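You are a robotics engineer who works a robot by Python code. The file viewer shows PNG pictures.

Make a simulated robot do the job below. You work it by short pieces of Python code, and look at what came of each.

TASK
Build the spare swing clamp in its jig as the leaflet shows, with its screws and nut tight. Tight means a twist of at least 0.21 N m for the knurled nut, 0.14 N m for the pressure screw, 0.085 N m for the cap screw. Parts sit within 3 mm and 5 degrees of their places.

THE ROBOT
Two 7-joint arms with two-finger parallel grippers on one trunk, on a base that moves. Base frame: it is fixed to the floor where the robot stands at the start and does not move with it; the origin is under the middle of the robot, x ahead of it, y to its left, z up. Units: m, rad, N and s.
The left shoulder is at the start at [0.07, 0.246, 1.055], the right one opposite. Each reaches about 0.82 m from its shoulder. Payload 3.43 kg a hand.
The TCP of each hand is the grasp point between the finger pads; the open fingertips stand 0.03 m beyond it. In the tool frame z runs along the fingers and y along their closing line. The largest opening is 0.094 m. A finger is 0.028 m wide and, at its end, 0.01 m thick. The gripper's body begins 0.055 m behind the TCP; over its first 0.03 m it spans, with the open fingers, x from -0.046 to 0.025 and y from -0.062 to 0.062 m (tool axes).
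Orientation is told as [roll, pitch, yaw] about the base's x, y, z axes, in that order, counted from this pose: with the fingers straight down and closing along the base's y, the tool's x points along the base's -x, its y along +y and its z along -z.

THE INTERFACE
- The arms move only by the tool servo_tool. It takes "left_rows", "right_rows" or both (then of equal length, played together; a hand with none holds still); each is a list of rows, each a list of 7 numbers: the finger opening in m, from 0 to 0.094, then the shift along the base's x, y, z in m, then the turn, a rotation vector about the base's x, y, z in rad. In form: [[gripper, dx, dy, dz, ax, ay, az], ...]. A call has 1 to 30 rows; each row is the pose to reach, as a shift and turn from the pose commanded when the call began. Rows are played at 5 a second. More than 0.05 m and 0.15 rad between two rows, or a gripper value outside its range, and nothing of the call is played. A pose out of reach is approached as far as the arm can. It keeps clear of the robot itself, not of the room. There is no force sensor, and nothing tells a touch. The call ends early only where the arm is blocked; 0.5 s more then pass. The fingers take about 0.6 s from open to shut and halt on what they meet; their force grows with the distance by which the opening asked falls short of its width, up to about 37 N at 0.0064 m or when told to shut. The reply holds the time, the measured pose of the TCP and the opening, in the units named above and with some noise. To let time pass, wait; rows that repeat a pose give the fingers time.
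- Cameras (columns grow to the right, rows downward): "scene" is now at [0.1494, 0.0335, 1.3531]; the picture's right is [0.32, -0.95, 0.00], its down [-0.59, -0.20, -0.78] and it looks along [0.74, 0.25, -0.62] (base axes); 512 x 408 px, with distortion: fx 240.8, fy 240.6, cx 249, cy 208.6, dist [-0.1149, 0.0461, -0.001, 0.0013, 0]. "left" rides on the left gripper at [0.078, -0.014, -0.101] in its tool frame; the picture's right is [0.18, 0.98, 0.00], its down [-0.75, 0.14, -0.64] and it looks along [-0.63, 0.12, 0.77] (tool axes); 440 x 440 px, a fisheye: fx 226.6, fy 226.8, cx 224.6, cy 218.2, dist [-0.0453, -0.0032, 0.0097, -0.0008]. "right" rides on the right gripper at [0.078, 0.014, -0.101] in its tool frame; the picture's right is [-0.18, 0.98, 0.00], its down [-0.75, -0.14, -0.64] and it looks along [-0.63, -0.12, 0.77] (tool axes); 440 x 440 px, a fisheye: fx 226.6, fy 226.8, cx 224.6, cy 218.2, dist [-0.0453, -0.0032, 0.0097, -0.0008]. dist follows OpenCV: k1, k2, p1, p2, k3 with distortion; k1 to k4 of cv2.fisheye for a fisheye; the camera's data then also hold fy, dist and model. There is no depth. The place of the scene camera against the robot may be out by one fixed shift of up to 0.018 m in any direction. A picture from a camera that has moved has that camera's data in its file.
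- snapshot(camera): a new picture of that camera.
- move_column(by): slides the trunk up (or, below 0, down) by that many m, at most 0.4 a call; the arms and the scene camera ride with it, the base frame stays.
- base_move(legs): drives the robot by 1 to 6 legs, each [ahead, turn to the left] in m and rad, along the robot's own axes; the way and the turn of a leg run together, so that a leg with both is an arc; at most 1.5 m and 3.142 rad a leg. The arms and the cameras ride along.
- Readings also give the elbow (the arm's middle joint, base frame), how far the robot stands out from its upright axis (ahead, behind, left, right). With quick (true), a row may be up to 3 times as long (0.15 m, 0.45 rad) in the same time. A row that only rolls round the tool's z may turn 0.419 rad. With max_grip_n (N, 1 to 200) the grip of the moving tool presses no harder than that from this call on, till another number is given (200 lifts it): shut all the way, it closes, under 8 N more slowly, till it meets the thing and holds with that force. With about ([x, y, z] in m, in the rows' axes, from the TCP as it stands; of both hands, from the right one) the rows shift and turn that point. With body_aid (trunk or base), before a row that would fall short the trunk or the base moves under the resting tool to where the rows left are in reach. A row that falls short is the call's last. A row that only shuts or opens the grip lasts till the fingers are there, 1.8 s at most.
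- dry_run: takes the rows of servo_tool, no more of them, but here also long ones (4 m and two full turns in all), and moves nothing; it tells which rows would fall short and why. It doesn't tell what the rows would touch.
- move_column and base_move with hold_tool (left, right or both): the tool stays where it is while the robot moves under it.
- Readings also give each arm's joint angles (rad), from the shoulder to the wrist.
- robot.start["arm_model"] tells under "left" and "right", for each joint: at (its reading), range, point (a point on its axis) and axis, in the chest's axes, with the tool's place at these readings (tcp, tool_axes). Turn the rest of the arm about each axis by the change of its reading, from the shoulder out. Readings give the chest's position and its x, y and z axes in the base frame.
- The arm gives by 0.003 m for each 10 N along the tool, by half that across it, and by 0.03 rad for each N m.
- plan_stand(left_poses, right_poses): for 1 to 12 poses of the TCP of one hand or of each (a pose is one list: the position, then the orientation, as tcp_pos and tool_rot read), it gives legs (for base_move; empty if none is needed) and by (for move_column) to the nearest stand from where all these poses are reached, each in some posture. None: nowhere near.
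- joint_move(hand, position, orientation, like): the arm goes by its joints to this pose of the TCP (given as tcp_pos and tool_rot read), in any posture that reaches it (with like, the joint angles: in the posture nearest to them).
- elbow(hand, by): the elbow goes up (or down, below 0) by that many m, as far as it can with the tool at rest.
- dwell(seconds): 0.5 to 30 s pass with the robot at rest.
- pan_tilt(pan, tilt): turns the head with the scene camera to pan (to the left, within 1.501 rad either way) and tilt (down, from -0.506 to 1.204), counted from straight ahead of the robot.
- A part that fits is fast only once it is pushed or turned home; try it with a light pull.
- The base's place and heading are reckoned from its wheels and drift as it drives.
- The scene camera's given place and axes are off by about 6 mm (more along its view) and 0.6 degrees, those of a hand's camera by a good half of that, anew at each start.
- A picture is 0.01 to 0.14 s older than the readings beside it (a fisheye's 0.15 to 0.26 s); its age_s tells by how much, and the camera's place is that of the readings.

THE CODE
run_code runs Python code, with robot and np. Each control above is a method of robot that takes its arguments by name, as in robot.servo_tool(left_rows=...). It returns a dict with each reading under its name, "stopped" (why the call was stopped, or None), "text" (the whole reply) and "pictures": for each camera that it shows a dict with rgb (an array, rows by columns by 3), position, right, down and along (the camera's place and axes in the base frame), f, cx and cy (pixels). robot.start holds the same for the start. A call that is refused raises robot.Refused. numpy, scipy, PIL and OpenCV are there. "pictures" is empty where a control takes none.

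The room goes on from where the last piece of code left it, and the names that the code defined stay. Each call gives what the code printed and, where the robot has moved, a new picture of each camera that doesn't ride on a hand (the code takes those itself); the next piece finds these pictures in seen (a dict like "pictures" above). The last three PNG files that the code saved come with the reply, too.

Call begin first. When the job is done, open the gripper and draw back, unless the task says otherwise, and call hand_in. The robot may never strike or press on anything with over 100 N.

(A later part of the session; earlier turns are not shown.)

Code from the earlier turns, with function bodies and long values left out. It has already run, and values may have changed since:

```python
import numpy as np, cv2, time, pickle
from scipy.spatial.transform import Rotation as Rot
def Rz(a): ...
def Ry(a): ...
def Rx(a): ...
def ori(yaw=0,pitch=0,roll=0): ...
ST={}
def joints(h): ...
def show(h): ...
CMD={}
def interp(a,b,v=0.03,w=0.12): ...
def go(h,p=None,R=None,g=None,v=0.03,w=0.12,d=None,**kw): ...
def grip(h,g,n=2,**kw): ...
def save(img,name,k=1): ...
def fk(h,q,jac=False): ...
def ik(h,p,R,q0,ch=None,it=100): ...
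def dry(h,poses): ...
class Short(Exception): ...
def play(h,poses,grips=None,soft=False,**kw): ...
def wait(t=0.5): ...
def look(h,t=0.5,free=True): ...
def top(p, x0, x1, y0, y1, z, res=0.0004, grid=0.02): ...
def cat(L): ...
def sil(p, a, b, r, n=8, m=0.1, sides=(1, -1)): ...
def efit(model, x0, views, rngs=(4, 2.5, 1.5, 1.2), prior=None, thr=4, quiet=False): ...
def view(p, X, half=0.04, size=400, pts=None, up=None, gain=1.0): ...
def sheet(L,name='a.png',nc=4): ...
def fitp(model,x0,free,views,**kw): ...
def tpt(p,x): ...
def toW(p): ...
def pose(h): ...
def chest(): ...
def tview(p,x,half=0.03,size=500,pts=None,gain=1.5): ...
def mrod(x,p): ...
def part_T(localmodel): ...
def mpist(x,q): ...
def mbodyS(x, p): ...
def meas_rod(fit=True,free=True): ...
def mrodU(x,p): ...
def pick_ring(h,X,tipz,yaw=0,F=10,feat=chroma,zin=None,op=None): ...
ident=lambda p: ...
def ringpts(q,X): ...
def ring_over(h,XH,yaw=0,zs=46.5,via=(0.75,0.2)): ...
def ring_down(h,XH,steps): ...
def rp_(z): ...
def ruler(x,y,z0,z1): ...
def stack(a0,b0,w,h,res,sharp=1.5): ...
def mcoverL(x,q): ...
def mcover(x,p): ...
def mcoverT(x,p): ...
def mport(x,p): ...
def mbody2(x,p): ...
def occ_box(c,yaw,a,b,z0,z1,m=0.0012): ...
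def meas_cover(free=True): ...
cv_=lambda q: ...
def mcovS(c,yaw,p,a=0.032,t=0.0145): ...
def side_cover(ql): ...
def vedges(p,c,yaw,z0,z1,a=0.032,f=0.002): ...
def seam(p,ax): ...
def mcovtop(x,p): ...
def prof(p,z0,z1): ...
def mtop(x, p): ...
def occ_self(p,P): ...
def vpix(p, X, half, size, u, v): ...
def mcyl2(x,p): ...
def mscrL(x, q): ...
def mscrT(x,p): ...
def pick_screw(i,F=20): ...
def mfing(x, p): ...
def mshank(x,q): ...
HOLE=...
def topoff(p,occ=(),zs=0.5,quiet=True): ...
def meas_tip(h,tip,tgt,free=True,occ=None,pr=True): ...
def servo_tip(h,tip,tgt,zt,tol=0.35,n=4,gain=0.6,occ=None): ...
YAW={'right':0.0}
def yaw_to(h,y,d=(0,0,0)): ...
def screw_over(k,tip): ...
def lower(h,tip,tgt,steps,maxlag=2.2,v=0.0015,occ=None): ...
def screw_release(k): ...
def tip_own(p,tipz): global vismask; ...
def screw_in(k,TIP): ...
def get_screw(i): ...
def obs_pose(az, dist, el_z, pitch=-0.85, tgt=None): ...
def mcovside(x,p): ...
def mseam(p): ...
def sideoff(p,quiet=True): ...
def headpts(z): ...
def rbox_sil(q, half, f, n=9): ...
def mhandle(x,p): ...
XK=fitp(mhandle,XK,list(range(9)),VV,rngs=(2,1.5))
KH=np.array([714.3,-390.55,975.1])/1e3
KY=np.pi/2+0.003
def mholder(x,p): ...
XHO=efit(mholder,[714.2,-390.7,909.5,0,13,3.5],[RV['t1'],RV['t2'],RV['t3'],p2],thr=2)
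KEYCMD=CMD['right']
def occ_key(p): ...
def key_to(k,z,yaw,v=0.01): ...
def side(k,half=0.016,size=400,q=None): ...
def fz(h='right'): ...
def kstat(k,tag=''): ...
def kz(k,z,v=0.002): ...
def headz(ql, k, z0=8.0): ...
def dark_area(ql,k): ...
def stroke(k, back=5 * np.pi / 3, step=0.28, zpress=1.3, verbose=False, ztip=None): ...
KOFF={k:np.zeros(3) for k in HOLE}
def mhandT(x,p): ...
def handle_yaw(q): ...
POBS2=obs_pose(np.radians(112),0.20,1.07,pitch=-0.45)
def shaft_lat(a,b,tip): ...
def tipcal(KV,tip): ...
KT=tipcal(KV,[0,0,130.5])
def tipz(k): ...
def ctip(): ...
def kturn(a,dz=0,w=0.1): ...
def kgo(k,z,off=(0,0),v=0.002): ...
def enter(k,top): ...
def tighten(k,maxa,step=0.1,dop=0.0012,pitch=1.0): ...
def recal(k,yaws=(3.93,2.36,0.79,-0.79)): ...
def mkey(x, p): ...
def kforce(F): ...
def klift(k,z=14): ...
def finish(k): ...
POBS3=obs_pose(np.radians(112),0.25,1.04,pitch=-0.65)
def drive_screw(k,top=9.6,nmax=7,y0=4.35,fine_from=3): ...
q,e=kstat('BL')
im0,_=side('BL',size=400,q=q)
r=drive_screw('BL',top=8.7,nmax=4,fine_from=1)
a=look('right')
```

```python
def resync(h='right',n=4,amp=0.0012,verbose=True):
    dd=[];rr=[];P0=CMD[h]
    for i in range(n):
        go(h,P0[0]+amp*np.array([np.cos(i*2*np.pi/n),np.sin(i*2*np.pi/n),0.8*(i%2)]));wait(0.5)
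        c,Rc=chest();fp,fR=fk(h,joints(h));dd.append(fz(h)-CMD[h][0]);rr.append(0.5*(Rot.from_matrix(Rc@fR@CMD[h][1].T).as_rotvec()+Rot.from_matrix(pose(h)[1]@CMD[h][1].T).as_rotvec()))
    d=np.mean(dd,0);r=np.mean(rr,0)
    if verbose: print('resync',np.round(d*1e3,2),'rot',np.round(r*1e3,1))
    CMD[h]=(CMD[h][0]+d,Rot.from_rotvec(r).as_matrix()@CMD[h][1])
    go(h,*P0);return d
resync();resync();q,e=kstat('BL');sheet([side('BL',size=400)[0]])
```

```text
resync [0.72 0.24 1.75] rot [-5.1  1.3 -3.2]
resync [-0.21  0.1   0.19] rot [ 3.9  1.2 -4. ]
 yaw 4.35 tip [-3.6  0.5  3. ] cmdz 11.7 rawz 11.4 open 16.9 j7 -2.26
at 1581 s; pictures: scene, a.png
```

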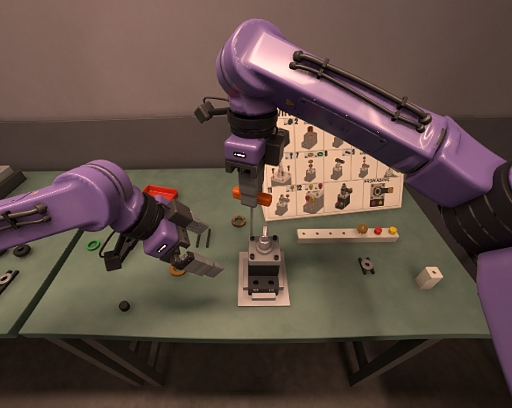

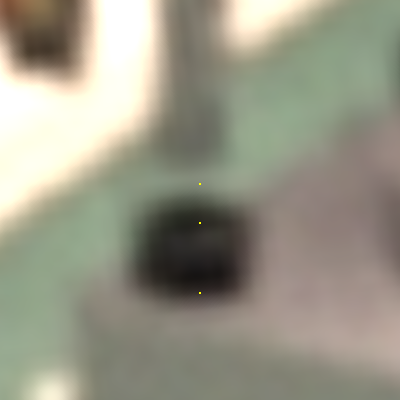

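```python
def windback(y0):
    a=y0-YAW['right'];dd=[]
    if abs(a)<0.5: return
    for i in range(4): kturn(a/4,w=0.2);wait(0.5);dd.append(fz()-CMD['right'][0])
    d=np.mean(dd,0);CMD['right']=(CMD['right'][0]+d*[0.5,0.5,1],CMD['right'][1]);print('  resync',np.round(d*1e3,1),end=' ')
def enter(k,top):
    kgo(k,top+2.5,v=0.003);kgo(k,top-2.6,v=0.0015);wait(0.5);z=tipz(k);n=0;zs=[round(z,1)]
    while z>top-1.4 and n<8:
        r=0.6+0.3*(n//2);sg=1 if n%2==0 else -1;L=[]
        for t in np.linspace(0,1,11)[1:]:
            R=ori(YAW['right']-0.45*np.sin(np.pi*t)*sg);rr=r*np.sin(np.pi*min(1,t))**0.5
            L.append((HOLE[k]+KOFF[k]+np.array([rr*np.cos(t*4*np.pi+n),rr*np.sin(t*4*np.pi+n),top-2.6])/1e3-R@np.array(KT)/1e3,R))
        LL=[]
        for a,b in zip([CMD['right']]+L,L): LL+=interp(a,b,w=0.14)
        play('right',LL);wait(0.5);z=tipz(k);n+=1;zs.append(round(z,1))
    if z>top-1.4: print('NOT entered',zs);kgo(k,top+3);return None
    kgo(k,top-4.8,v=0.0015);wait(0.5);z=tipz(k);print('entered',[float(v) for v in zs],'z %.1f'%z);return z
def drive_screw(k,top=9.6,nmax=7,y0=4.2,fine_from=3):
    for n in range(nmax):
        windback(y0);kforce(25)
        z=enter(k,top)
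        if z is None: return False
        kforce(12)
        r=tighten(k,5*np.pi/3,step=0.1 if n>=fine_from or top<7.9 else 0.26)
        if r: finish(k);return True
        top=max(6.3,min(top-0.5,tipz(k)+4.2));klift(k,top+4)
    return False
KOFF['BL']=np.array([0.0003,0.0001,0])
r=drive_screw('BL',top=7.0,nmax=3,fine_from=0,y0=4.35);print(r)
a=look('right');sheet([side('BL',size=400)[0],tview(a,[0,0,40],0.05,400,pts=mhandT([0,0,21,0,0,0],a)[0])])
```

```text
entered [5.3] z 2.8
stroke done 17.5 z 2.4
  resync [-1.1  0.3 -0. ] entered [5.3, 4.9] z 3.3
pried after 4.20 [17.4, 17.4, 17.4, 17.4, 18.0, 20.6] z 1.3
opening 20.6 -> 21.9
relaxed after 0.24 0.0175
True
at 1695 s; pictures: scene, a.png
```

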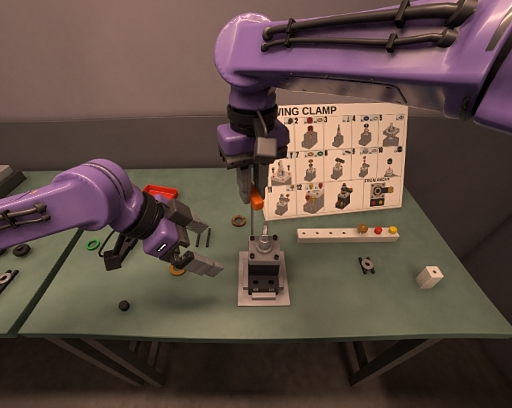

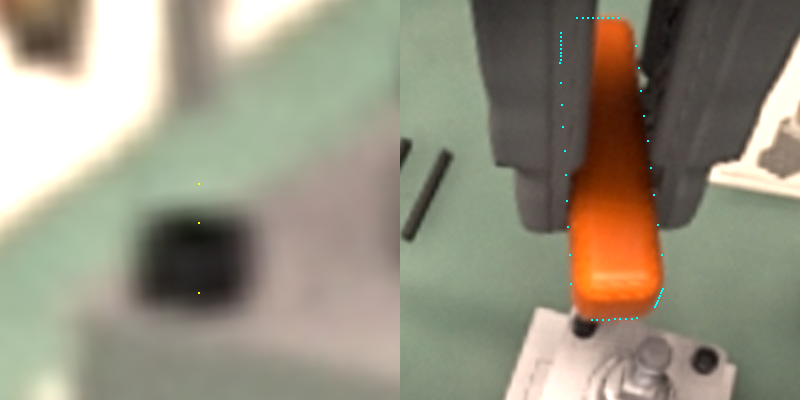

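```python
KT[2]=130.4
kgo('BL',25,v=0.01);kgo('FL',25,v=0.015);windback(4.2);kgo('FL',13,v=0.005);q,e=kstat('FL')
im0,_=side('FL',size=400,q=q)
r=drive_screw('FL',top=9.8,nmax=6);print(r)
a=look('right');sheet([im0,side('FL',size=400)[0],tview(a,[0,0,40],0.05,400,pts=mhandT([0,0,21,0,0,0],a)[0])])
```

```text
resync [-0.8 -0.1  1.3]  yaw 4.20 tip [-0.8 -2.5 13. ] cmdz 13.0 rawz 13.3 open 16.7 j7 -1.93
NOT entered [np.float64(9.7), np.float64(11.0), np.float64(11.1), np.float64(10.8), np.float64(10.7), np.float64(10.4), np.float64(10.5), np.float64(10.8), np.float64(10.2)]
False
at 1736 s; pictures: scene, a.png
```

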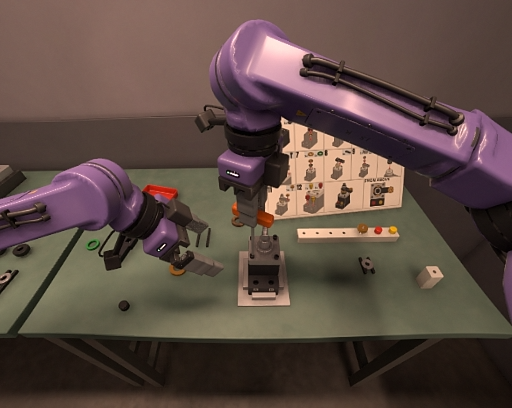

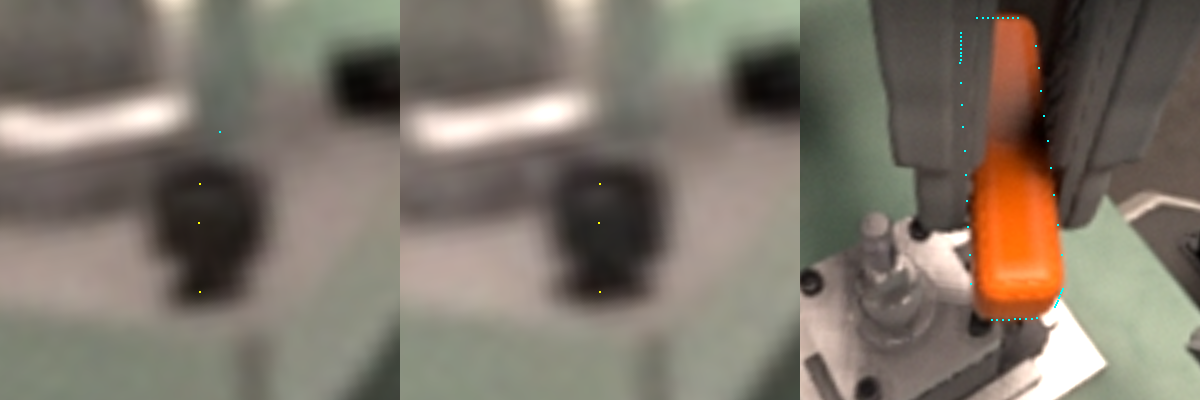

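```python
def recal(k,yaws=(3.93,2.36,0.79,-0.79)):
    KV=[];dd=[]
    ys=sorted(yaws,key=lambda y:y) if YAW['right']<1.6 else sorted(yaws,reverse=True)
    for y in ys:
        kturn(y-YAW['right'],w=0.2);a=look('right',free=False);b=look('left');KV.append((a,b));dd.append(np.r_[a['fp']-CMD['right'][0],Rot.from_matrix(a['fR']@CMD['right'][1].T).as_rotvec()])
    d=np.mean(dd,0);print('cmd offset',d*1e3,'sd',np.std(dd,0)*1e3)
    P0=CMD['right'];CMD['right']=(P0[0]+d[:3],Rot.from_rotvec(d[3:]).as_matrix()@P0[1]);go('right',P0[0],ori(YAW['right']))
    KT[:]=tipcal(KV,KT);print('KT',np.round(KT,2))
    return [view(b,tpt(a,[0,0,125]),0.02,250,gain=1.6,pts=np.array([tpt(a,[KT[0],KT[1],KT[2]-z]) for z in range(0,30,5)])) for a,b in KV]
kgo('FL',25,v=0.01);kgo('FR',27,v=0.015);go('left',*POBS2,v=0.015)
sheet(recal('FR',(4.2,3.14,2.36,1.57,0.79,0,-0.79)),nc=7)
```

```text
cmd offset [ 0.1076 -0.1725  0.2885  0.4054  1.4358  4.9648] sd [0.4647 0.3802 0.4113 3.1103 3.1175 2.136 ]
lat [-0.0689  1.4579  0.0589 -0.8782 -2.8475 -2.0503 -1.5952] fit [-1.7803  0.0536 -0.7519] res [-0.4865  0.4657 -0.1704  0.2313 -0.6179  0.4458  0.1321]
KT [ -1.65   0.16 130.4 ]
at 1756 s; pictures: scene, a.png
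```

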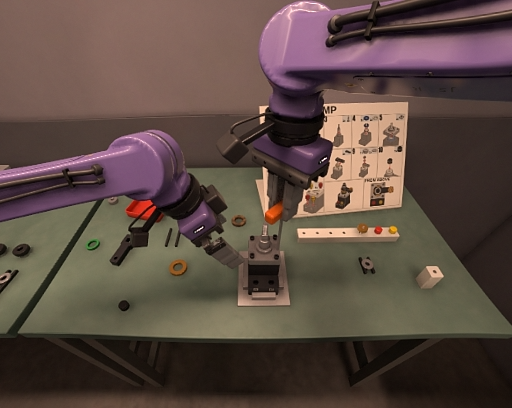

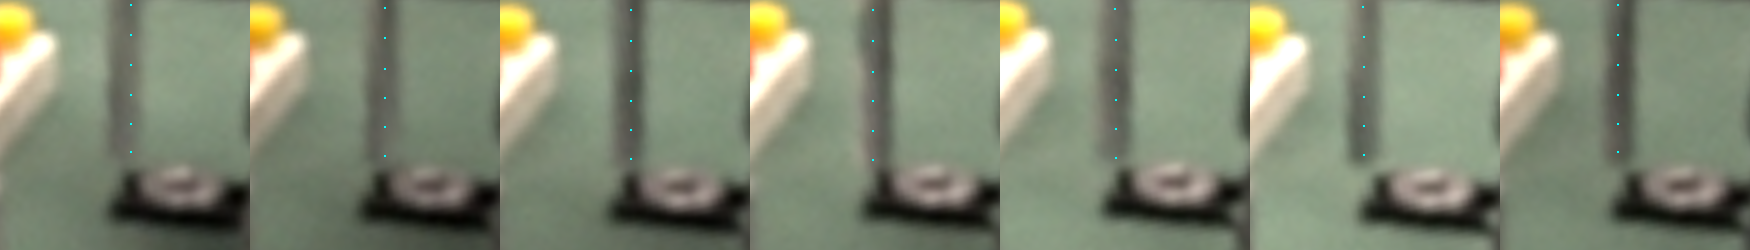

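```python
go('left',*POBS3,v=0.015)
kgo('FL',25,v=0.015);windback(4.2);kgo('FL',13,v=0.005);q,e=kstat('FL');a=look('right',free=False);print((tpt(a,KT)-HOLE['FL'])*1e3)
im0,_=side('FL',size=400,q=a)
r=drive_screw('FL',top=9.8,nmax=6);print(r)
a=look('right');sheet([im0,side('FL',size=400)[0],tview(a,[0,0,40],0.05,400,pts=mhandT([0,0,21,0,0,0],a)[0])])
```

```text
resync [-0.7 -0.1 -0.3]  yaw 4.20 tip [-1.7 -3.2 11.9] cmdz 13.0 rawz 11.5 open 17.1 j7 -1.89
[-0.4993 -0.7228 11.752 ]
entered [8.1] z 8.2
stroke done 17.5 z 4.6
  resync [ 0.7 -0.9  0.7] entered [6.0] z 4.0
stroke done 17.3 z 4.2
  resync [-0.4 -0.1  1. ] entered [6.2] z 3.6
stroke done 17.5 z 2.8
  resync [ 0.5  0.  -0.2] entered [5.2] z 5.4
stroke done 17.2 z 3.7
  resync [0.2 0.3 1.2] entered [3.8] z 3.3
stroke done 17.4 z 2.0
  resync [-0.6 -0.6  0.5] entered [5.4, 4.4] z 3.4
pried after 2.40 [17.2, 17.8, 17.8, 17.9, 17.8, 19.6] z 2.6
opening 19.6 -> 19.8
relaxed after 0.15 0.0174
True
at 2048 s; pictures: scene, a.png
```

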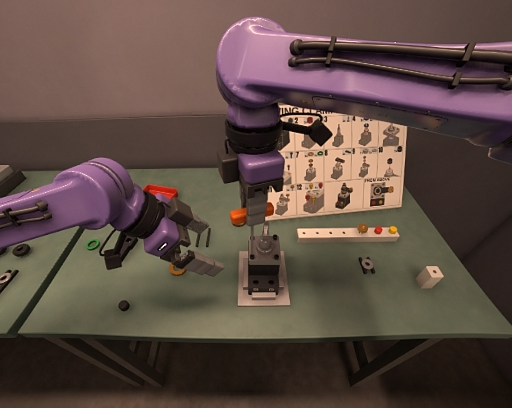

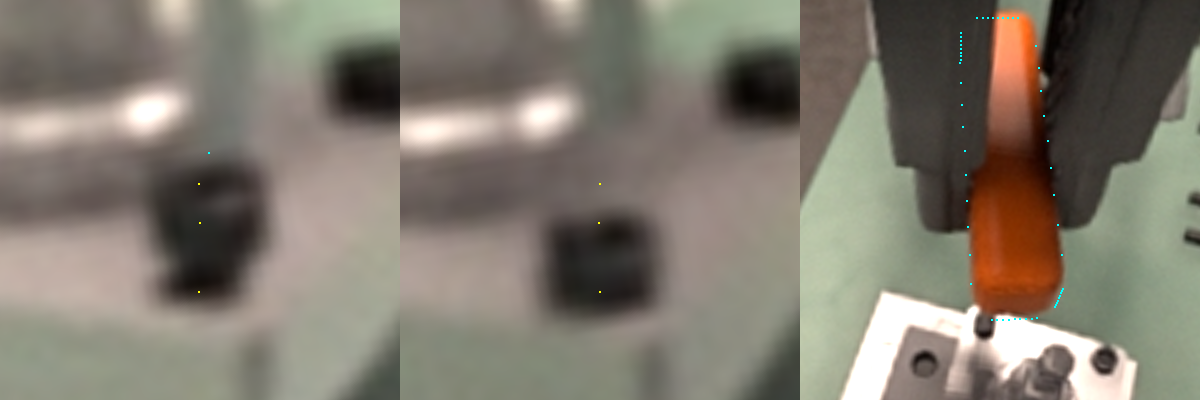

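```python
kgo('FL',25,v=0.01);kgo('FR',27,v=0.015);go('left',*POBS2,v=0.015)
sheet(recal('FR',(4.2,3.14,2.36,1.57,0.79,0,-0.79)),nc=7)
```

```text
cmd offset [ 0.4364 -0.0743  0.0774  0.1254  2.0902 -4.171 ] sd [0.1569 0.3619 0.2925 1.3437 2.5765 2.1987]
lat [-0.1465  0.2344 -0.7803 -0.8233 -0.2239  0.1523  0.3658] fit [ 0.0509 -0.503  -0.1228] res [-0.3528  0.5271 -0.2017 -0.2243  0.1156  0.1053  0.0308]
KT [ -1.6   -0.38 130.4 ]
at 2071 s; pictures: scene, a.png
```

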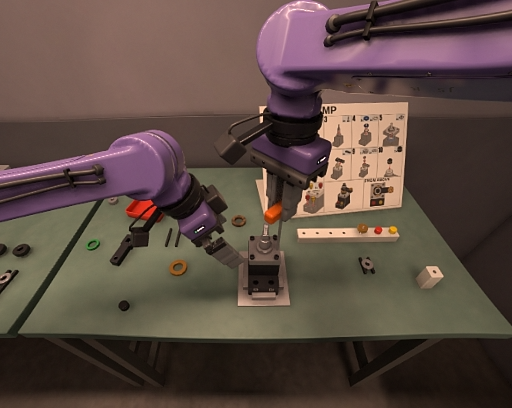

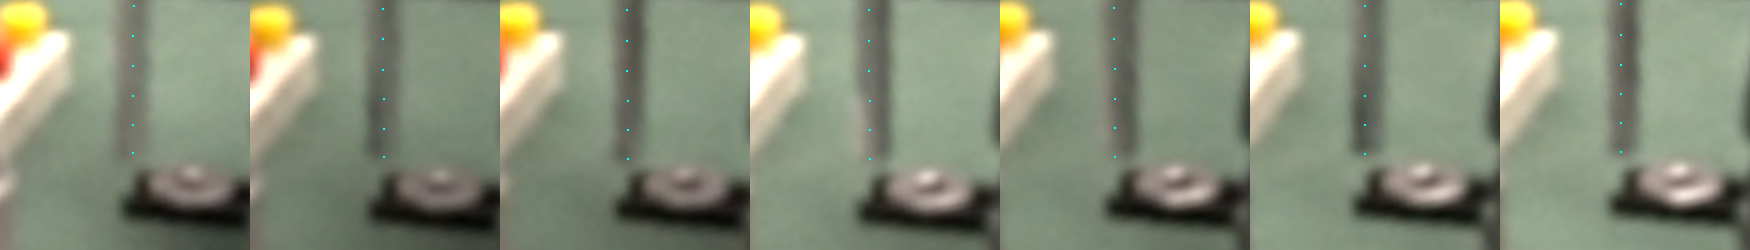

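```python
KT[:]=[-1.6,-0.1,130.2]
POBS4=obs_pose(np.radians(80),0.24,1.04,pitch=-0.65);go('left',*POBS4,v=0.015)
kgo('BR',25,v=0.015);windback(4.2);kgo('BR',13,v=0.005);a=look('right',free=False);print((tpt(a,KT)-HOLE['BR'])*1e3)
im0,_=side('BR',size=400,q=a)
r=drive_screw('BR',top=9.8,nmax=7,fine_from=4);print(r)
a=look('right');sheet([im0,side('BR',size=400)[0],tview(a,[0,0,40],0.05,400,pts=mhandT([0,0,21,0,0,0],a)[0])])
```

```text
resync [-0.1 -0.2  0.5] [-0.0547 -0.3239 13.1126]
entered [10.1, 6.8] z 6.2
stroke done 17.2 z 5.0
  resync [-0.1 -0.2  0.4] entered [7.6] z 4.8
stroke done 17.4 z 4.0
  resync [-0.3  0.5  0.6] entered [5.9] z 4.5
stroke done 17.4 z 3.9
  resync [0.4 0.5 0.7] entered [6.0] z 3.3
stroke done 17.2 z 2.0
  resync [-0.5  0.   0.8] entered [4.6] z 3.4
stroke done 17.2 z 1.1
LIFT PROBLEM 0.0167 5.0686067354073145 [-1.6889  0.0441 21.649   0.      0.     -5.1565]
Traceback (most recent call last):
  File "code131", line 5, in <module>
    r=drive_screw('BR',top=9.8,nmax=7,fine_from=4);print(r)
  File "code126", line 26, in drive_screw
    top=max(6.3,min(top-0.5,tipz(k)+4.2));klift(k,top+4)
                                          ~~~~~^^^^^^^^^
  File "code122", line 6, in klift
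    if not ok: print('LIFT PROBLEM',a['open'],lag,x);sheet([tview(a,[0,0,40],0.05,400,pts=mhandT([0,0,21,0,0,0],a)[0])]);raise Short()
                                                                                                                         ^^^^^^^^^^^^^
Short
at 2324 s; pictures: scene, a.png
```

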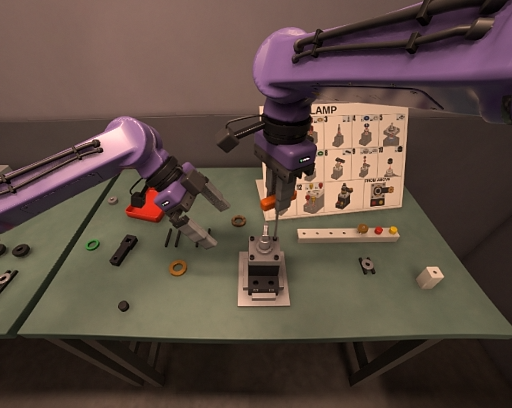

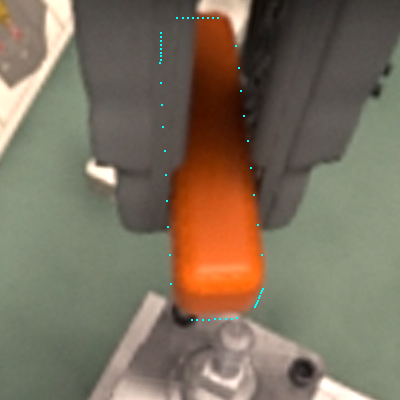

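```python
print(tipz('BR'));kz('BR',2.0,0.002);kturn(0.08);wait(0.5)
def klift(k,z=14):
    kforce(200);z0=tipz(k)
    for att in range(5):
        kz(k,z0+1,0.002);kz(k,z0+4,0.0015);wait(0.5);lag=z0+4-tipz(k)
        if lag<1.8: break
        print('stuck, lag %.1f'%lag,end=' ');kz(k,z0+2,0.002);kturn(0.06);wait(0.5)
    a=look('right',free=False);x=handle_yaw(a)
    ok=0.0163<a['open']<0.0176 and lag<1.8 and x[2]<24.5 and x[0]<4
    if not ok: print('LIFT PROBLEM',a['open'],lag,x);sheet([tview(a,[0,0,40],0.05,400,pts=mhandT([0,0,21,0,0,0],a)[0])]);raise Short()
    kz(k,z0+7,0.0015);wait(0.5);print('lift lag %.1f'%(z0+7-tipz(k)))
    if z0+7-tipz(k)>2: raise Short()
    kz(k,max(z,z0+7),0.003)
klift('BR',11)
a=look('right');sheet([side('BR',size=400)[0],tview(a,[0,0,40],0.05,400,pts=mhandT([0,0,21,0,0,0],a)[0])])
```

```text
1.9960244479123617
lift lag -0.8
at 2333 s; pictures: scene, a.png
```

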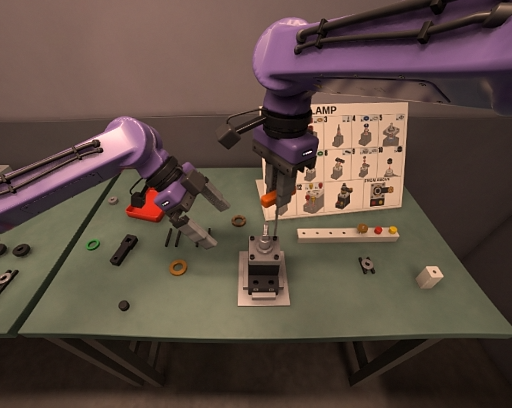

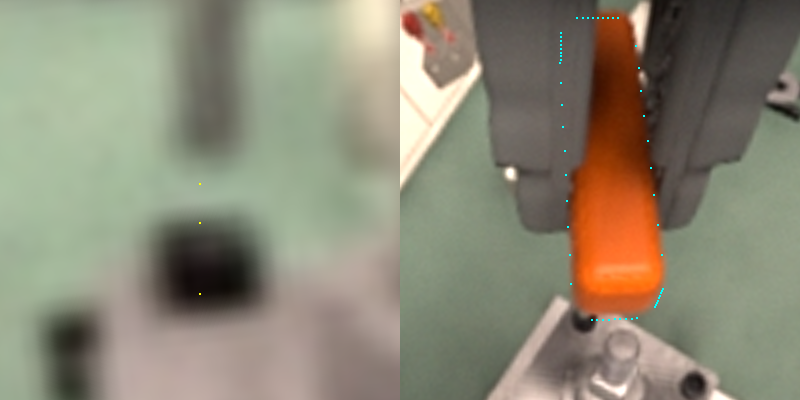

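```python
r=drive_screw('BR',top=6.4,nmax=2,fine_from=0);print(r)
a=look('right');sheet([side('BR',size=400)[0],tview(a,[0,0,40],0.05,400,pts=mhandT([0,0,21,0,0,0],a)[0])])
```

```text
resync [-1.  -0.5  0.6] entered [5.1, 5.1, 3.5] z 3.5
pried after 1.50 [17.5, 18.1, 18.1, 18.2, 18.2, 19.6] z 3.1
opening 19.6 -> 20.2
relaxed after 0.15 0.0174
stuck, lag 2.3 lift lag -1.2
True
at 2382 s; pictures: scene, a.png
```

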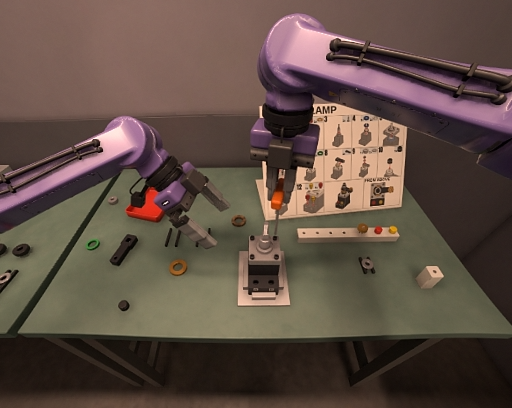

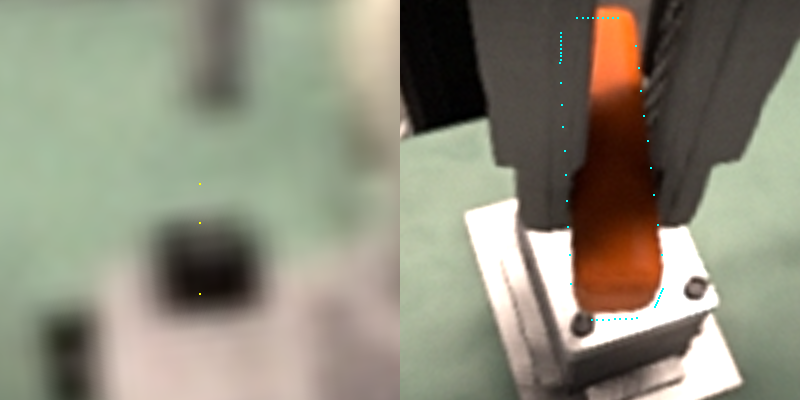

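```python
kgo('BR',25,v=0.01);kgo('FR',27,v=0.015);go('left',*POBS2,v=0.015)
ims=recal('FR',(3.14,2.36,1.57,0.79,0))
def key_home():
    kgo('FR',40,v=0.01);kturn(KY-YAW['right'],w=0.2)
    H=np.array(XHO[:3])/1e3;P=lambda z: H+[0,0,z/1e3]-ori(KY)@np.array(KT)/1e3
    go('right',[0.70,-0.15,1.125]);go('right',[P(0)[0],P(0)[1],1.11]);go('right',P(12),v=0.012);go('right',P(5),v=0.004)
    a=look('right',free=False);e=(tpt(a,KT)-H)*1e3;print('holder err',e)
    go('right',d=[-e[0]*0.6e-3,-e[1]*0.6e-3,-0.004],v=0.002)
    for dz in(-4,-4,-10,-12,-10):
        go('right',d=[0,0,dz/1e3],v=0.003);wait(0.5);lag=(fz()[2]-CMD['right'][0][2])*1e3;print('z %.1f lag %.1f'%((fz()[2]-H[2])*1e3-KT[2],lag),end=' | ')
        if lag>2.5: go('right',d=[0,0,0.005]);raise Short()
    go('right',d=[0,0,-0.004],v=0.002)
key_home()
grip('right',0.035,n=3);go('right',[KEYCMD[0][0],KEYCMD[0][1],0.9965],ori(KY),v=0.003)
a=look('right');x=fitp(mhandle,np.r_[XK[:7],0,0],[0,1,2,3],[a],rngs=(3,2,1.5),prior=[None,None,0.3,None]);print(a['fp']*1e3)
sheet([np.pad(i,((75,75),(0,0),(0,0))) for i in ims[:2]]+[view(a,KH-[0,0,0.02],0.06,400,pts=mhandle(x,a)[0])])
```

```text
cmd offset [ 0.069  -0.5958  0.081   2.5203  2.4648 -4.1031] sd [0.2798 0.3996 0.2212 4.4831 2.9345 2.4928]
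lat [-0.4662 -0.0892 -1.0663 -0.4136 -0.0263] fit [-0.0558 -0.5172 -0.163 ] res [-0.2312  0.4857 -0.3875  0.0666  0.0664]
KT [ -1.66  -0.65 130.2 ]
holder err [-1.2833  0.6058  5.5486]
z -3.2 lag -0.2 | z -6.6 lag 0.4 | z -16.5 lag 0.5 | z -28.8 lag 0.2 | z -38.7 lag 0.3 | fit [ 714.19 -388.55  974.52    1.67] med res 0.18 n 54 / 54
[ 714.0687 -390.6954  996.4011]
at 2420 s; pictures: scene, a.png
```

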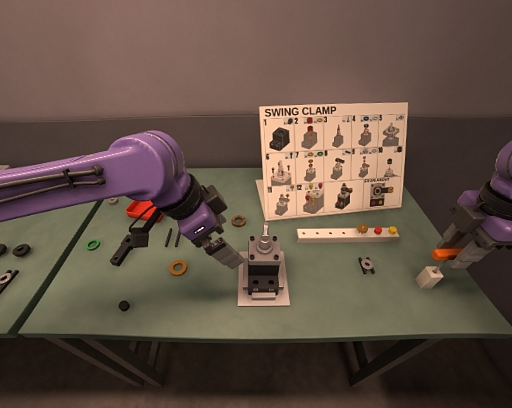

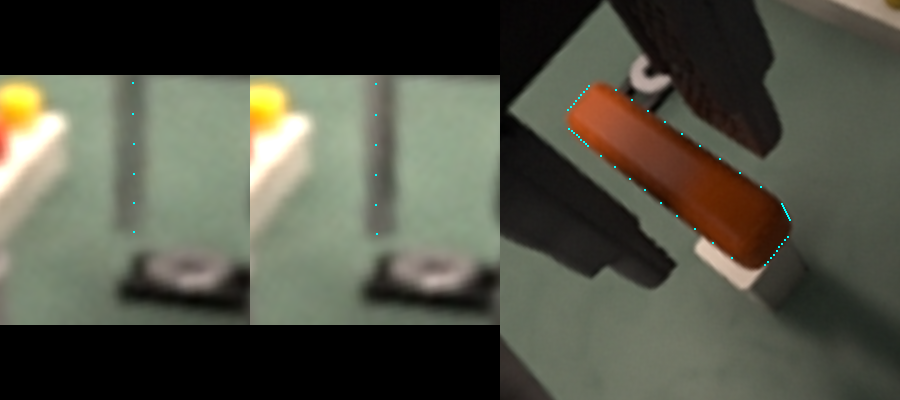

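```python
go('right',[0.7142,-0.3895,0.9962]);grip('right',0.023,n=2);grip('right',0.0,n=6,max_grip_n=25);print(ST['right_opening'])
go('right',d=[0,0,0.02],v=0.003);go('right',d=[0,0,0.05],v=0.006);go('right',[0.72,-0.3,1.12]);go('right',[0.70,-0.1,1.125])
KT[:]=[0,0,131.0];kgo('FR',40,v=0.015);kgo('FR',27,v=0.01)
ims=recal('FR',(-0.79,0,0.79,1.57,2.36,3.14,3.93));KT[1]*=0.5
def check(k,F=16,y0=3.0):
    kturn(y0-YAW['right'],w=0.2);kforce(25);z=enter(k,6.6)
    if z is None: return False
    kforce(F);wait(0.5);o0=ST['right_opening'];log=[]
    for i in range(50):
        kturn(-0.05);wait(0.5);log.append(round(ST['right_opening']*1e3,1))
        if ST['right_opening']>o0+0.002: break
    print(k,'turned %.2f'%((i+1)*0.05),log,'z %.1f'%tipz(k));lb=[]
    for j in range(10):
        if ST['right_opening']<o0+0.0004: break
        kturn(0.03);wait(0.5);lb.append(round(ST['right_opening']*1e3,1))
    kturn(0.04);print('back',lb);klift(k);return i<49
print(check('FR'));sheet(ims,nc=7)
```

```text
0.0172
cmd offset [-0.0962 -0.1004 -0.0946 -0.2502  1.834  -0.7931] sd [0.4176 0.3387 0.3463 4.0093 2.9066 2.198 ]
lat [-3.6593  1.3113  3.2072  0.8814 -3.5231 -0.1543 -2.7031] fit [ 1.8326  1.6546 -0.9506] res [-2.2406  0.8808  1.7291 -0.2063 -3.0244  2.1871  0.6742]
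KT [  1.96   1.77 131.  ]
entered [4.3] z 2.2
FR turned 2.50 [0.1, 0.1, 0.1, 0.1, 0.1, 0.1, 0.1, 0.1, 0.1, 0.1, 0.1, 0.1, 0.1, 0.1, 0.1, 0.1, 0.1, 0.1, 0.1, 0.1, 0.1, 0.1, 0.1, 0.1, 0.1, 0.1, 0.1, 0.1, 0.1, 0.1, 0.1, 0.1, 0.1, 0.1, 0.1, 0.1, 0.1, 0.1, 0.1, 0.1, 0.1, 0.1, 0.1, 0.1, 0.1, 0.1, 0.1, 0.1, 0.1, 0.1] z 1.5
back []
LIFT PROBLEM 0.0001 -0.29802451549753073 [-0.7542 -0.0477 20.7348  0.      0.     71.8877]
Traceback (most recent call last):
  File "code135", line 17, in <module>
    print(check('FR'));sheet(ims,nc=7)
          ~~~~~^^^^^^
  File "code135", line 16, in check
    kturn(0.04);print('back',lb);klift(k);return i<49
                                 ~~~~~^^^
  File "code132", line 10, in klift
    if not ok: print('LIFT PROBLEM',a['open'],lag,x);sheet([tview(a,[0,0,40],0.05,400,pts=mhandT([0,0,21,0,0,0],a)[0])]);raise Short()
                                                                                                                         ^^^^^^^^^^^^^
Short
at 2521 s; pictures: scene, a.png
```

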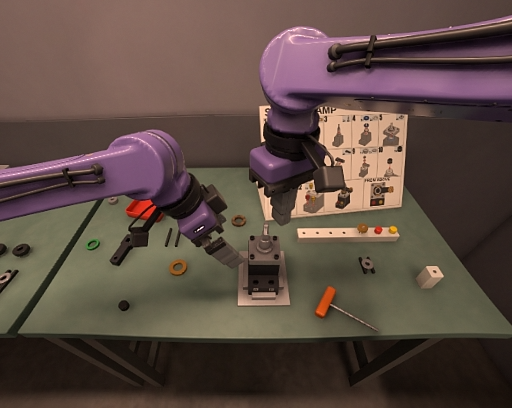

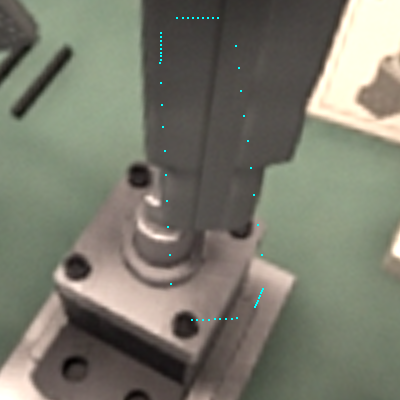

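```python
sheet(ims,'b.png',nc=7)
go('right',d=[0,0,0.02]);grip('right',0.094,n=2,max_grip_n=25);go('left',[0.72,0.2,1.08],ori(-1.0,-0.3))
kturn(0-YAW['right'],w=0.2);go('right',[0.70,-0.18,1.08]);go('right',[0.68,-0.21,0.98]);d1=look('right');go('right',[0.63,-0.23,0.97]);d2=look('right')
save(np.hstack([top(d,0.58,0.76,-0.32,-0.10,0.868,0.0003) for d in(d1,d2)]),'a.png')
```

```text
at 2532 s; pictures: scene, b.png, a.png
```

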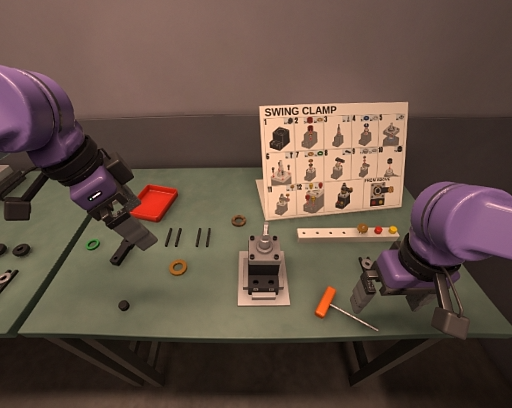

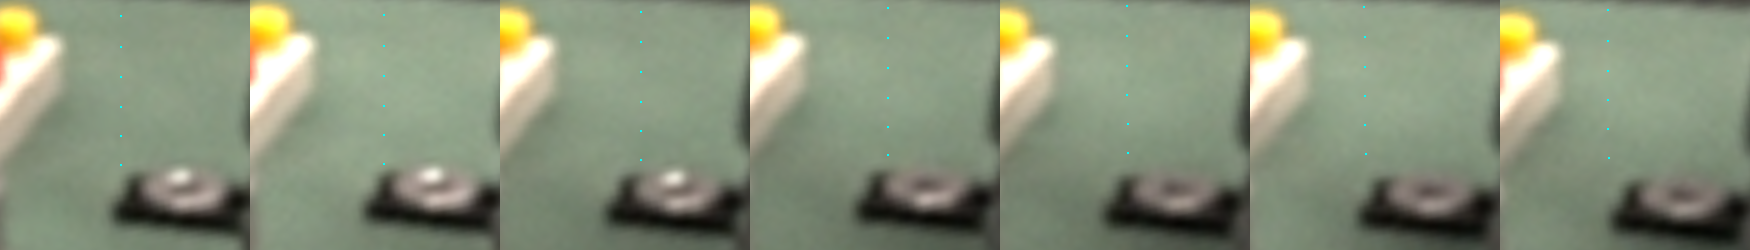

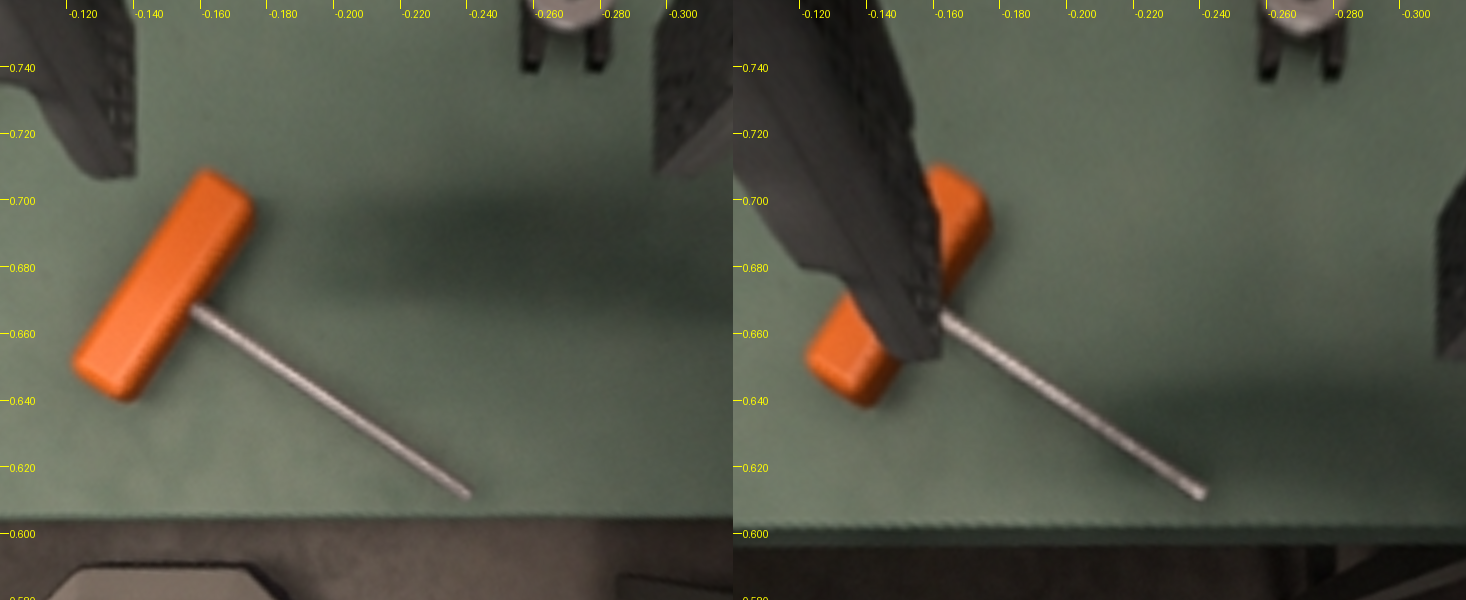

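```python
def lyingR(x):
    # columns: handle long axis, thickness axis, shaft direction
    return Rz(x[3]/1e3)@Ry(x[4]/1e3)
def mlying(x,p):
    c=np.array(x[:3])/1e3;R=lyingR(x)   # local x = shaft direction, y = handle length, z = thickness
    P,T=rbox_sil({'position':(np.array(p['position'])-c)@R},np.array([0.0095,0.035,0.0087]),0.003)
    return cat([(P@R.T+c,T@R.T),sil(p,c+R@[0.018,0,0],c+R@[0.108,0,0],0.0026,14)])
XL=efit(mlying,[674,-149,870.2,np.arctan2(-0.825,-0.565)*1e3,55],[d1,d2],rngs=(4,3,2,1.5))
sd=lyingR(XL)[:,0];G=XL[:3]/1e3+sd*0.033;print(G,sd)
go('right',[0.70,-0.25,1.08]);go('right',[0.74,-0.36,1.12])
yl=np.arctan2(-sd[1],-sd[0]);print(yl);show('left')
for y in(yl,yl-np.pi):
    print(y,dry('left',[([0.66,0.05,1.1],ori(-0.5)),([0.655,-0.17,1.08],ori(y)),([G[0],G[1],0.892],ori(y))]))
    q,ok=ik('left',[G[0],G[1],0.892],ori(y),[2.0,0.2,1.3,1.5,-0.4,-1.7,1.9+y]);print(q,ok)
```

```text
fit [  672.5   -149.89   869.45 -2114.2    212.72] med res 0.24 n 146 / 164
[ 0.6558 -0.1775  0.8625] [-0.5054 -0.8367 -0.2111]
1.027389885639228
left [0.7188 0.1999 1.0806] rpy [-0.001  -0.303  -0.9969] open 0.0937 q [ 2.381  1.101  1.281  2.039 -0.464 -1.815  0.518] t 2534.9 stopped None
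1.027389885639228 every row is in reach
[ 2.0161 -0.2746  1.2605  1.4006 -0.6162 -1.4898  2.982 ] True
-2.114202767950565 every row is in reach
[ 1.9802 -0.2639  1.2893  1.4006 -0.6495 -1.5251 -0.1297] True
at 2535 s; pictures: scene
```

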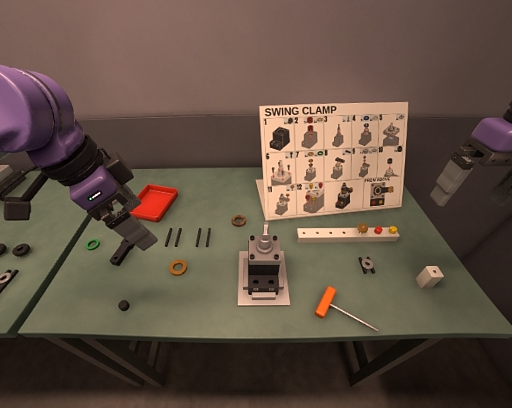

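```python
XL=fitp(mlying,[673,-149.5,870.2,-2140,55],[0,1,3],[d1,d2],rngs=(4,3,2,1.5))
sd=lyingR(XL)[:,0];yl=np.arctan2(-sd[1],-sd[0])-np.pi;G=XL[:3]/1e3+sd*0.034
go('left',[0.66,0.08,1.1],ori(-1.2));go('left',[0.64,-0.16,1.08],ori(yl));go('left',[G[0],G[1],0.95],g=0.03)
a=look('left');XL2=fitp(mlying,XL,[0,1,3],[a],rngs=(4,3,2,1.5));show('left')
R1=Rx(-np.pi/2)@ori(yl);RP=np.array([[0,0,1.],[-1,0,0],[0,-1,0]]).T;print(np.linalg.det(RP))
Rm=np.array([[1.,0,0],[0,0,1],[0,-1,0]]).T;print(np.linalg.det(Rm))
PH=np.array([0.66,-0.14,1.03])
print(dry('left',[([0.65,-0.17,1.06],ori(yl)),([0.65,-0.15,1.08],R1),([0.65,-0.14,1.08],Rm),(PH,RP)]))
sheet([view(a,G,0.08,600,pts=mlying(XL2,a)[0])])
```

```text
fit [  672.38  -149.87 -2135.29] med res 0.30 n 141 / 164
fit [  672.5   -149.56 -2173.53] med res 0.29 n 74 / 82
left [ 0.6536 -0.1784  0.9505] rpy [ 0.     -0.001  -2.1319] open 0.0302 q [ 1.936 -0.223  1.48   1.375 -0.634 -1.78  -0.014] t 2541.1 stopped None
1.0
1.0
every row is in reach
at 2541 s; pictures: scene, a.png
```

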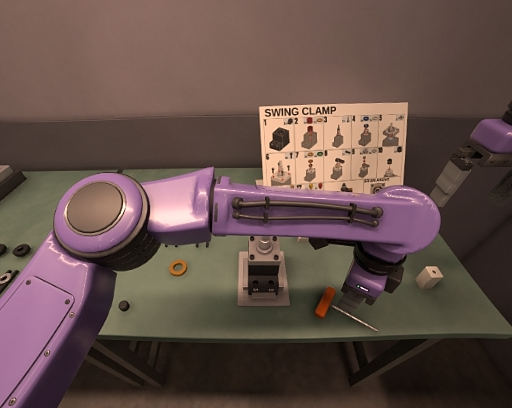

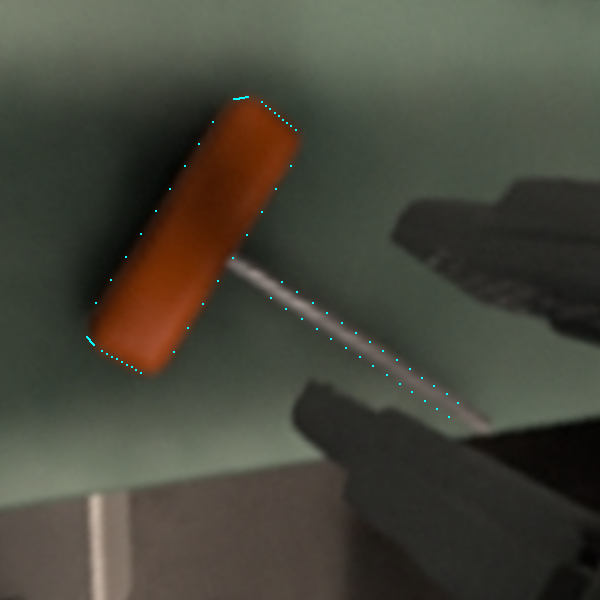

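```python
XL2[3]=-2165;sd=lyingR(XL2)[:,0];yl=np.arctan2(-sd[1],-sd[0])-np.pi;G=XL2[:3]/1e3+sd*0.034
go('left',[G[0],G[1],0.90],ori(yl),v=0.01,g=0.022);a=look('left');go('left',d=[G[0]-a['fp'][0],G[1]-a['fp'][1],0.8922-a['fp'][2]],v=0.002)
grip('left',0.012,n=2);grip('left',0.0,n=6,max_grip_n=200);a1=look('left',free=False);print(a1['open'],a1['fp'])
go('left',d=[0,0,0.015],v=0.003);a2=look('left');print(a2['open'])
sheet([tview(q,[0,0,25],0.08,500) for q in(a,a1,a2)])
```

```text
0.004 [ 0.6536 -0.1769  0.8923]
0.004
at 2551 s; pictures: scene, a.png
```

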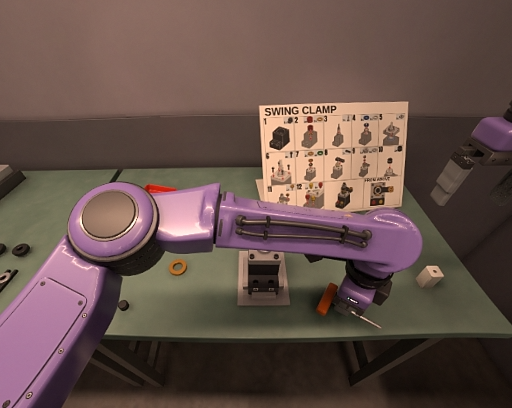

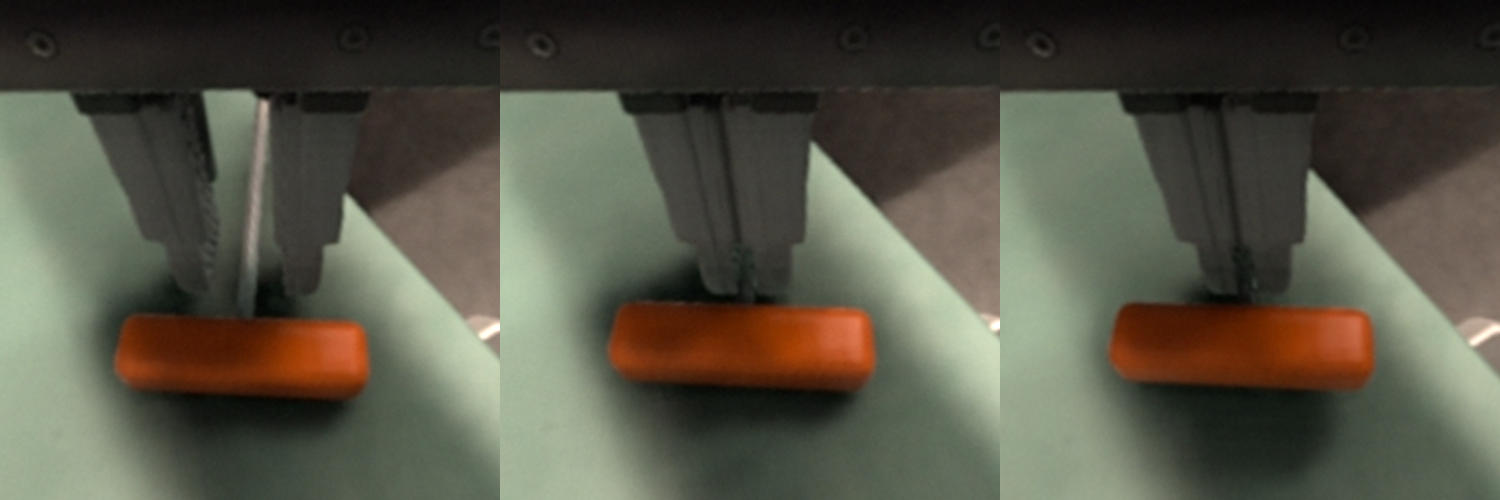

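```python
def held(h,lo,hi):
    o=ST[h+'_opening']
    if not lo<o<hi: print('GRIP CHANGED',h,o);raise Short()
R1=Rx(-np.pi/2)@ori(yl)
go('left',[0.66,-0.18,0.95],v=0.01);held('left',0.003,0.006)
go('left',[0.66,-0.19,1.08],v=0.02);held('left',0.003,0.006)
go('left',[0.66,-0.19,1.13],R1,v=0.02,w=0.08);held('left',0.003,0.006)
go('left',[0.66,-0.18,1.13],Rm,w=0.08);held('left',0.003,0.006)
PH=np.array([0.66,-0.17,1.04]);go('left',[0.66,-0.17,1.1],RP,w=0.08);go('left',PH,v=0.015);held('left',0.003,0.006);show('left')
a=look('left')
def mkeyF(x,p):
    # key upright: handle centre, yaw, lean x, lean y
    c=np.array(x[:3])/1e3;R=Rot.from_rotvec([x[4]/1e3,x[5]/1e3,0]).as_matrix()@Rz(x[3]/1e3)
    P,T=rbox_sil({'position':(np.array(p['position'])-c)@R},np.array([0.035,0.0087,0.0095]),0.003)
    L=[(P@R.T+c,T@R.T)]
    if p['cam']=='right': L.append(sil(p,c-R@[0,0,0.055],c-R@[0,0,0.108],0.0026,12))
    return cat(L)
hc=tpt(a,[34,0,22.5])*1e3;print(hc)
go('right',[0.70,-0.36,1.12],ori(0));print(dry('right',[([0.66,-0.32,1.09],ori(np.pi/2,-0.45))]))
go('right',[0.66,-0.32,1.10],ori(np.pi/2,-0.45));b1=look('right')
go('right',[0.63,-0.30,1.14],ori(0.7,-0.1));b2=look('right')
XF=efit(mkeyF,np.r_[hc,0,0,0],[a,b1,b2],rngs=(6,4,3,2,1.5))
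sheet([view(p,XF[:3]/1e3-[0,0,0.03],0.09,550,pts=mkeyF(XF,p)[0]) for p in(a,b1,b2)])
```

```text
left [ 0.6601 -0.1682  1.0404] rpy [0.923  1.568  2.4941] open 0.004 q [ 1.374  0.476  1.67   2.066 -1.778 -0.106 -3.03 ] t 2568.2 stopped None
[ 660.0932 -191.694  1074.2388]
every row is in reach
fit [ 660.28 -191.88 1073.43  -18.92   -8.9     8.86] med res 0.21 n 124 / 210
at 2576 s; pictures: scene, a.png
```

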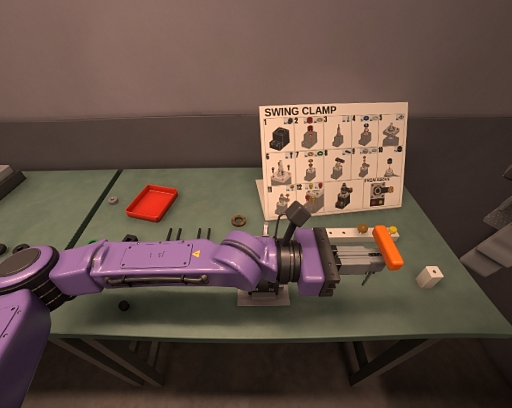

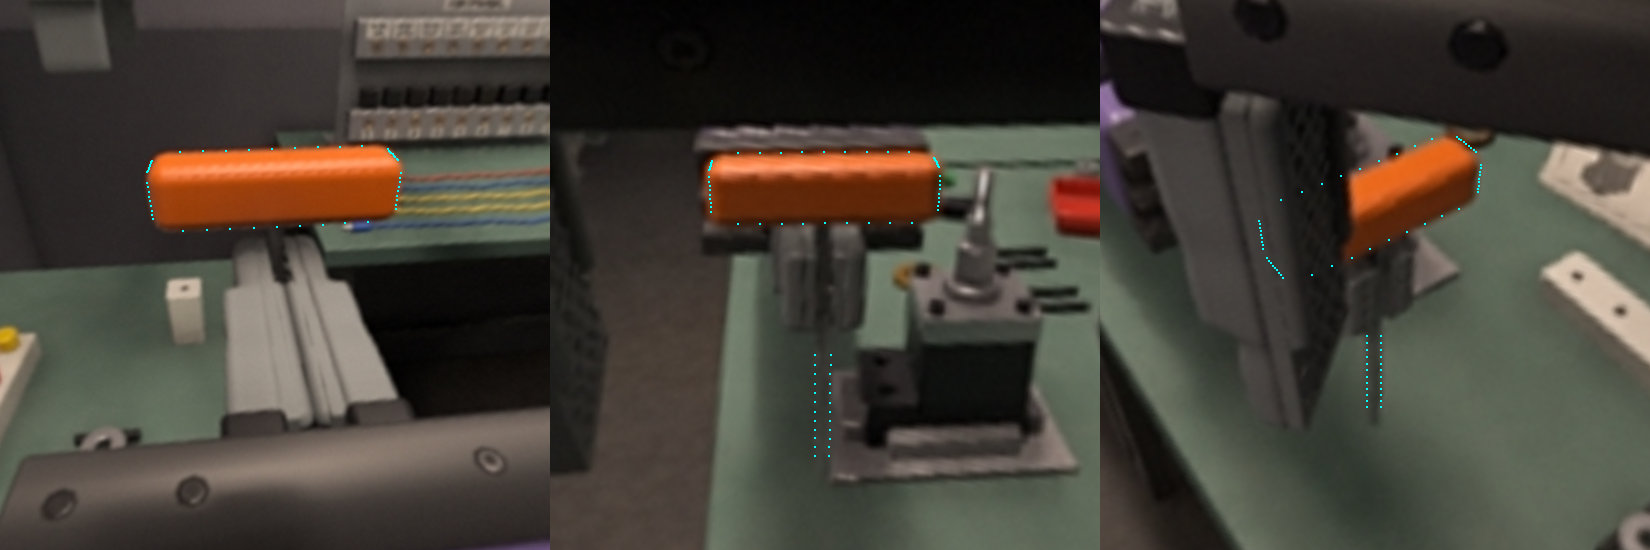

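```python
c=XF[:3]/1e3;Rk=Rot.from_rotvec([XF[4]/1e3,XF[5]/1e3,0]).as_matrix()@ori(XF[3]/1e3)
go('right',[0.66,-0.24,1.17],ori(0),g=0.04);go('right',c+[0,0,0.06],Rk,v=0.015);go('right',c+[0,0,0.035],v=0.008)
b=look('right');x=fitp(mkeyF,XF,[0,1,3],[b],rngs=(3,2,1.5));e=np.r_[x[:2]/1e3-tpt(b,[0,0,35])[:2],c[2]+0.0205-b['fp'][2]];print(e*1e3)
go('right',d=e,v=0.004);grip('right',0.0,n=6,max_grip_n=200);wait(0.5);print(ST['right_opening']);held('right',0.016,0.0185)
grip('left',0.03,n=3);held('right',0.016,0.0185)
go('left',d=[0,0.04,0],v=0.01,soft=True);b=look('right');print(b['open'],handle_yaw(b));show('left')
sheet([tview(b,[0,0,40],0.05,400,pts=mhandT([0,0,21,0,0,0],b)[0])])
```

```text
fit [ 658.94 -191.98   -9.17] med res 0.22 n 71 / 78
[ -1.057   -0.2922 -15.6617]
0.017
0.017 [-0.418   0.3414 20.0906  0.      0.     -7.2365]
left [ 0.6591 -0.1292  1.0397] rpy [0.869  1.567  2.4421] open 0.0301 q [ 1.595  0.62   1.466  2.157 -1.962  0.103 -2.833] t 2588.2 stopped None
at 2588 s; pictures: scene, a.png
```

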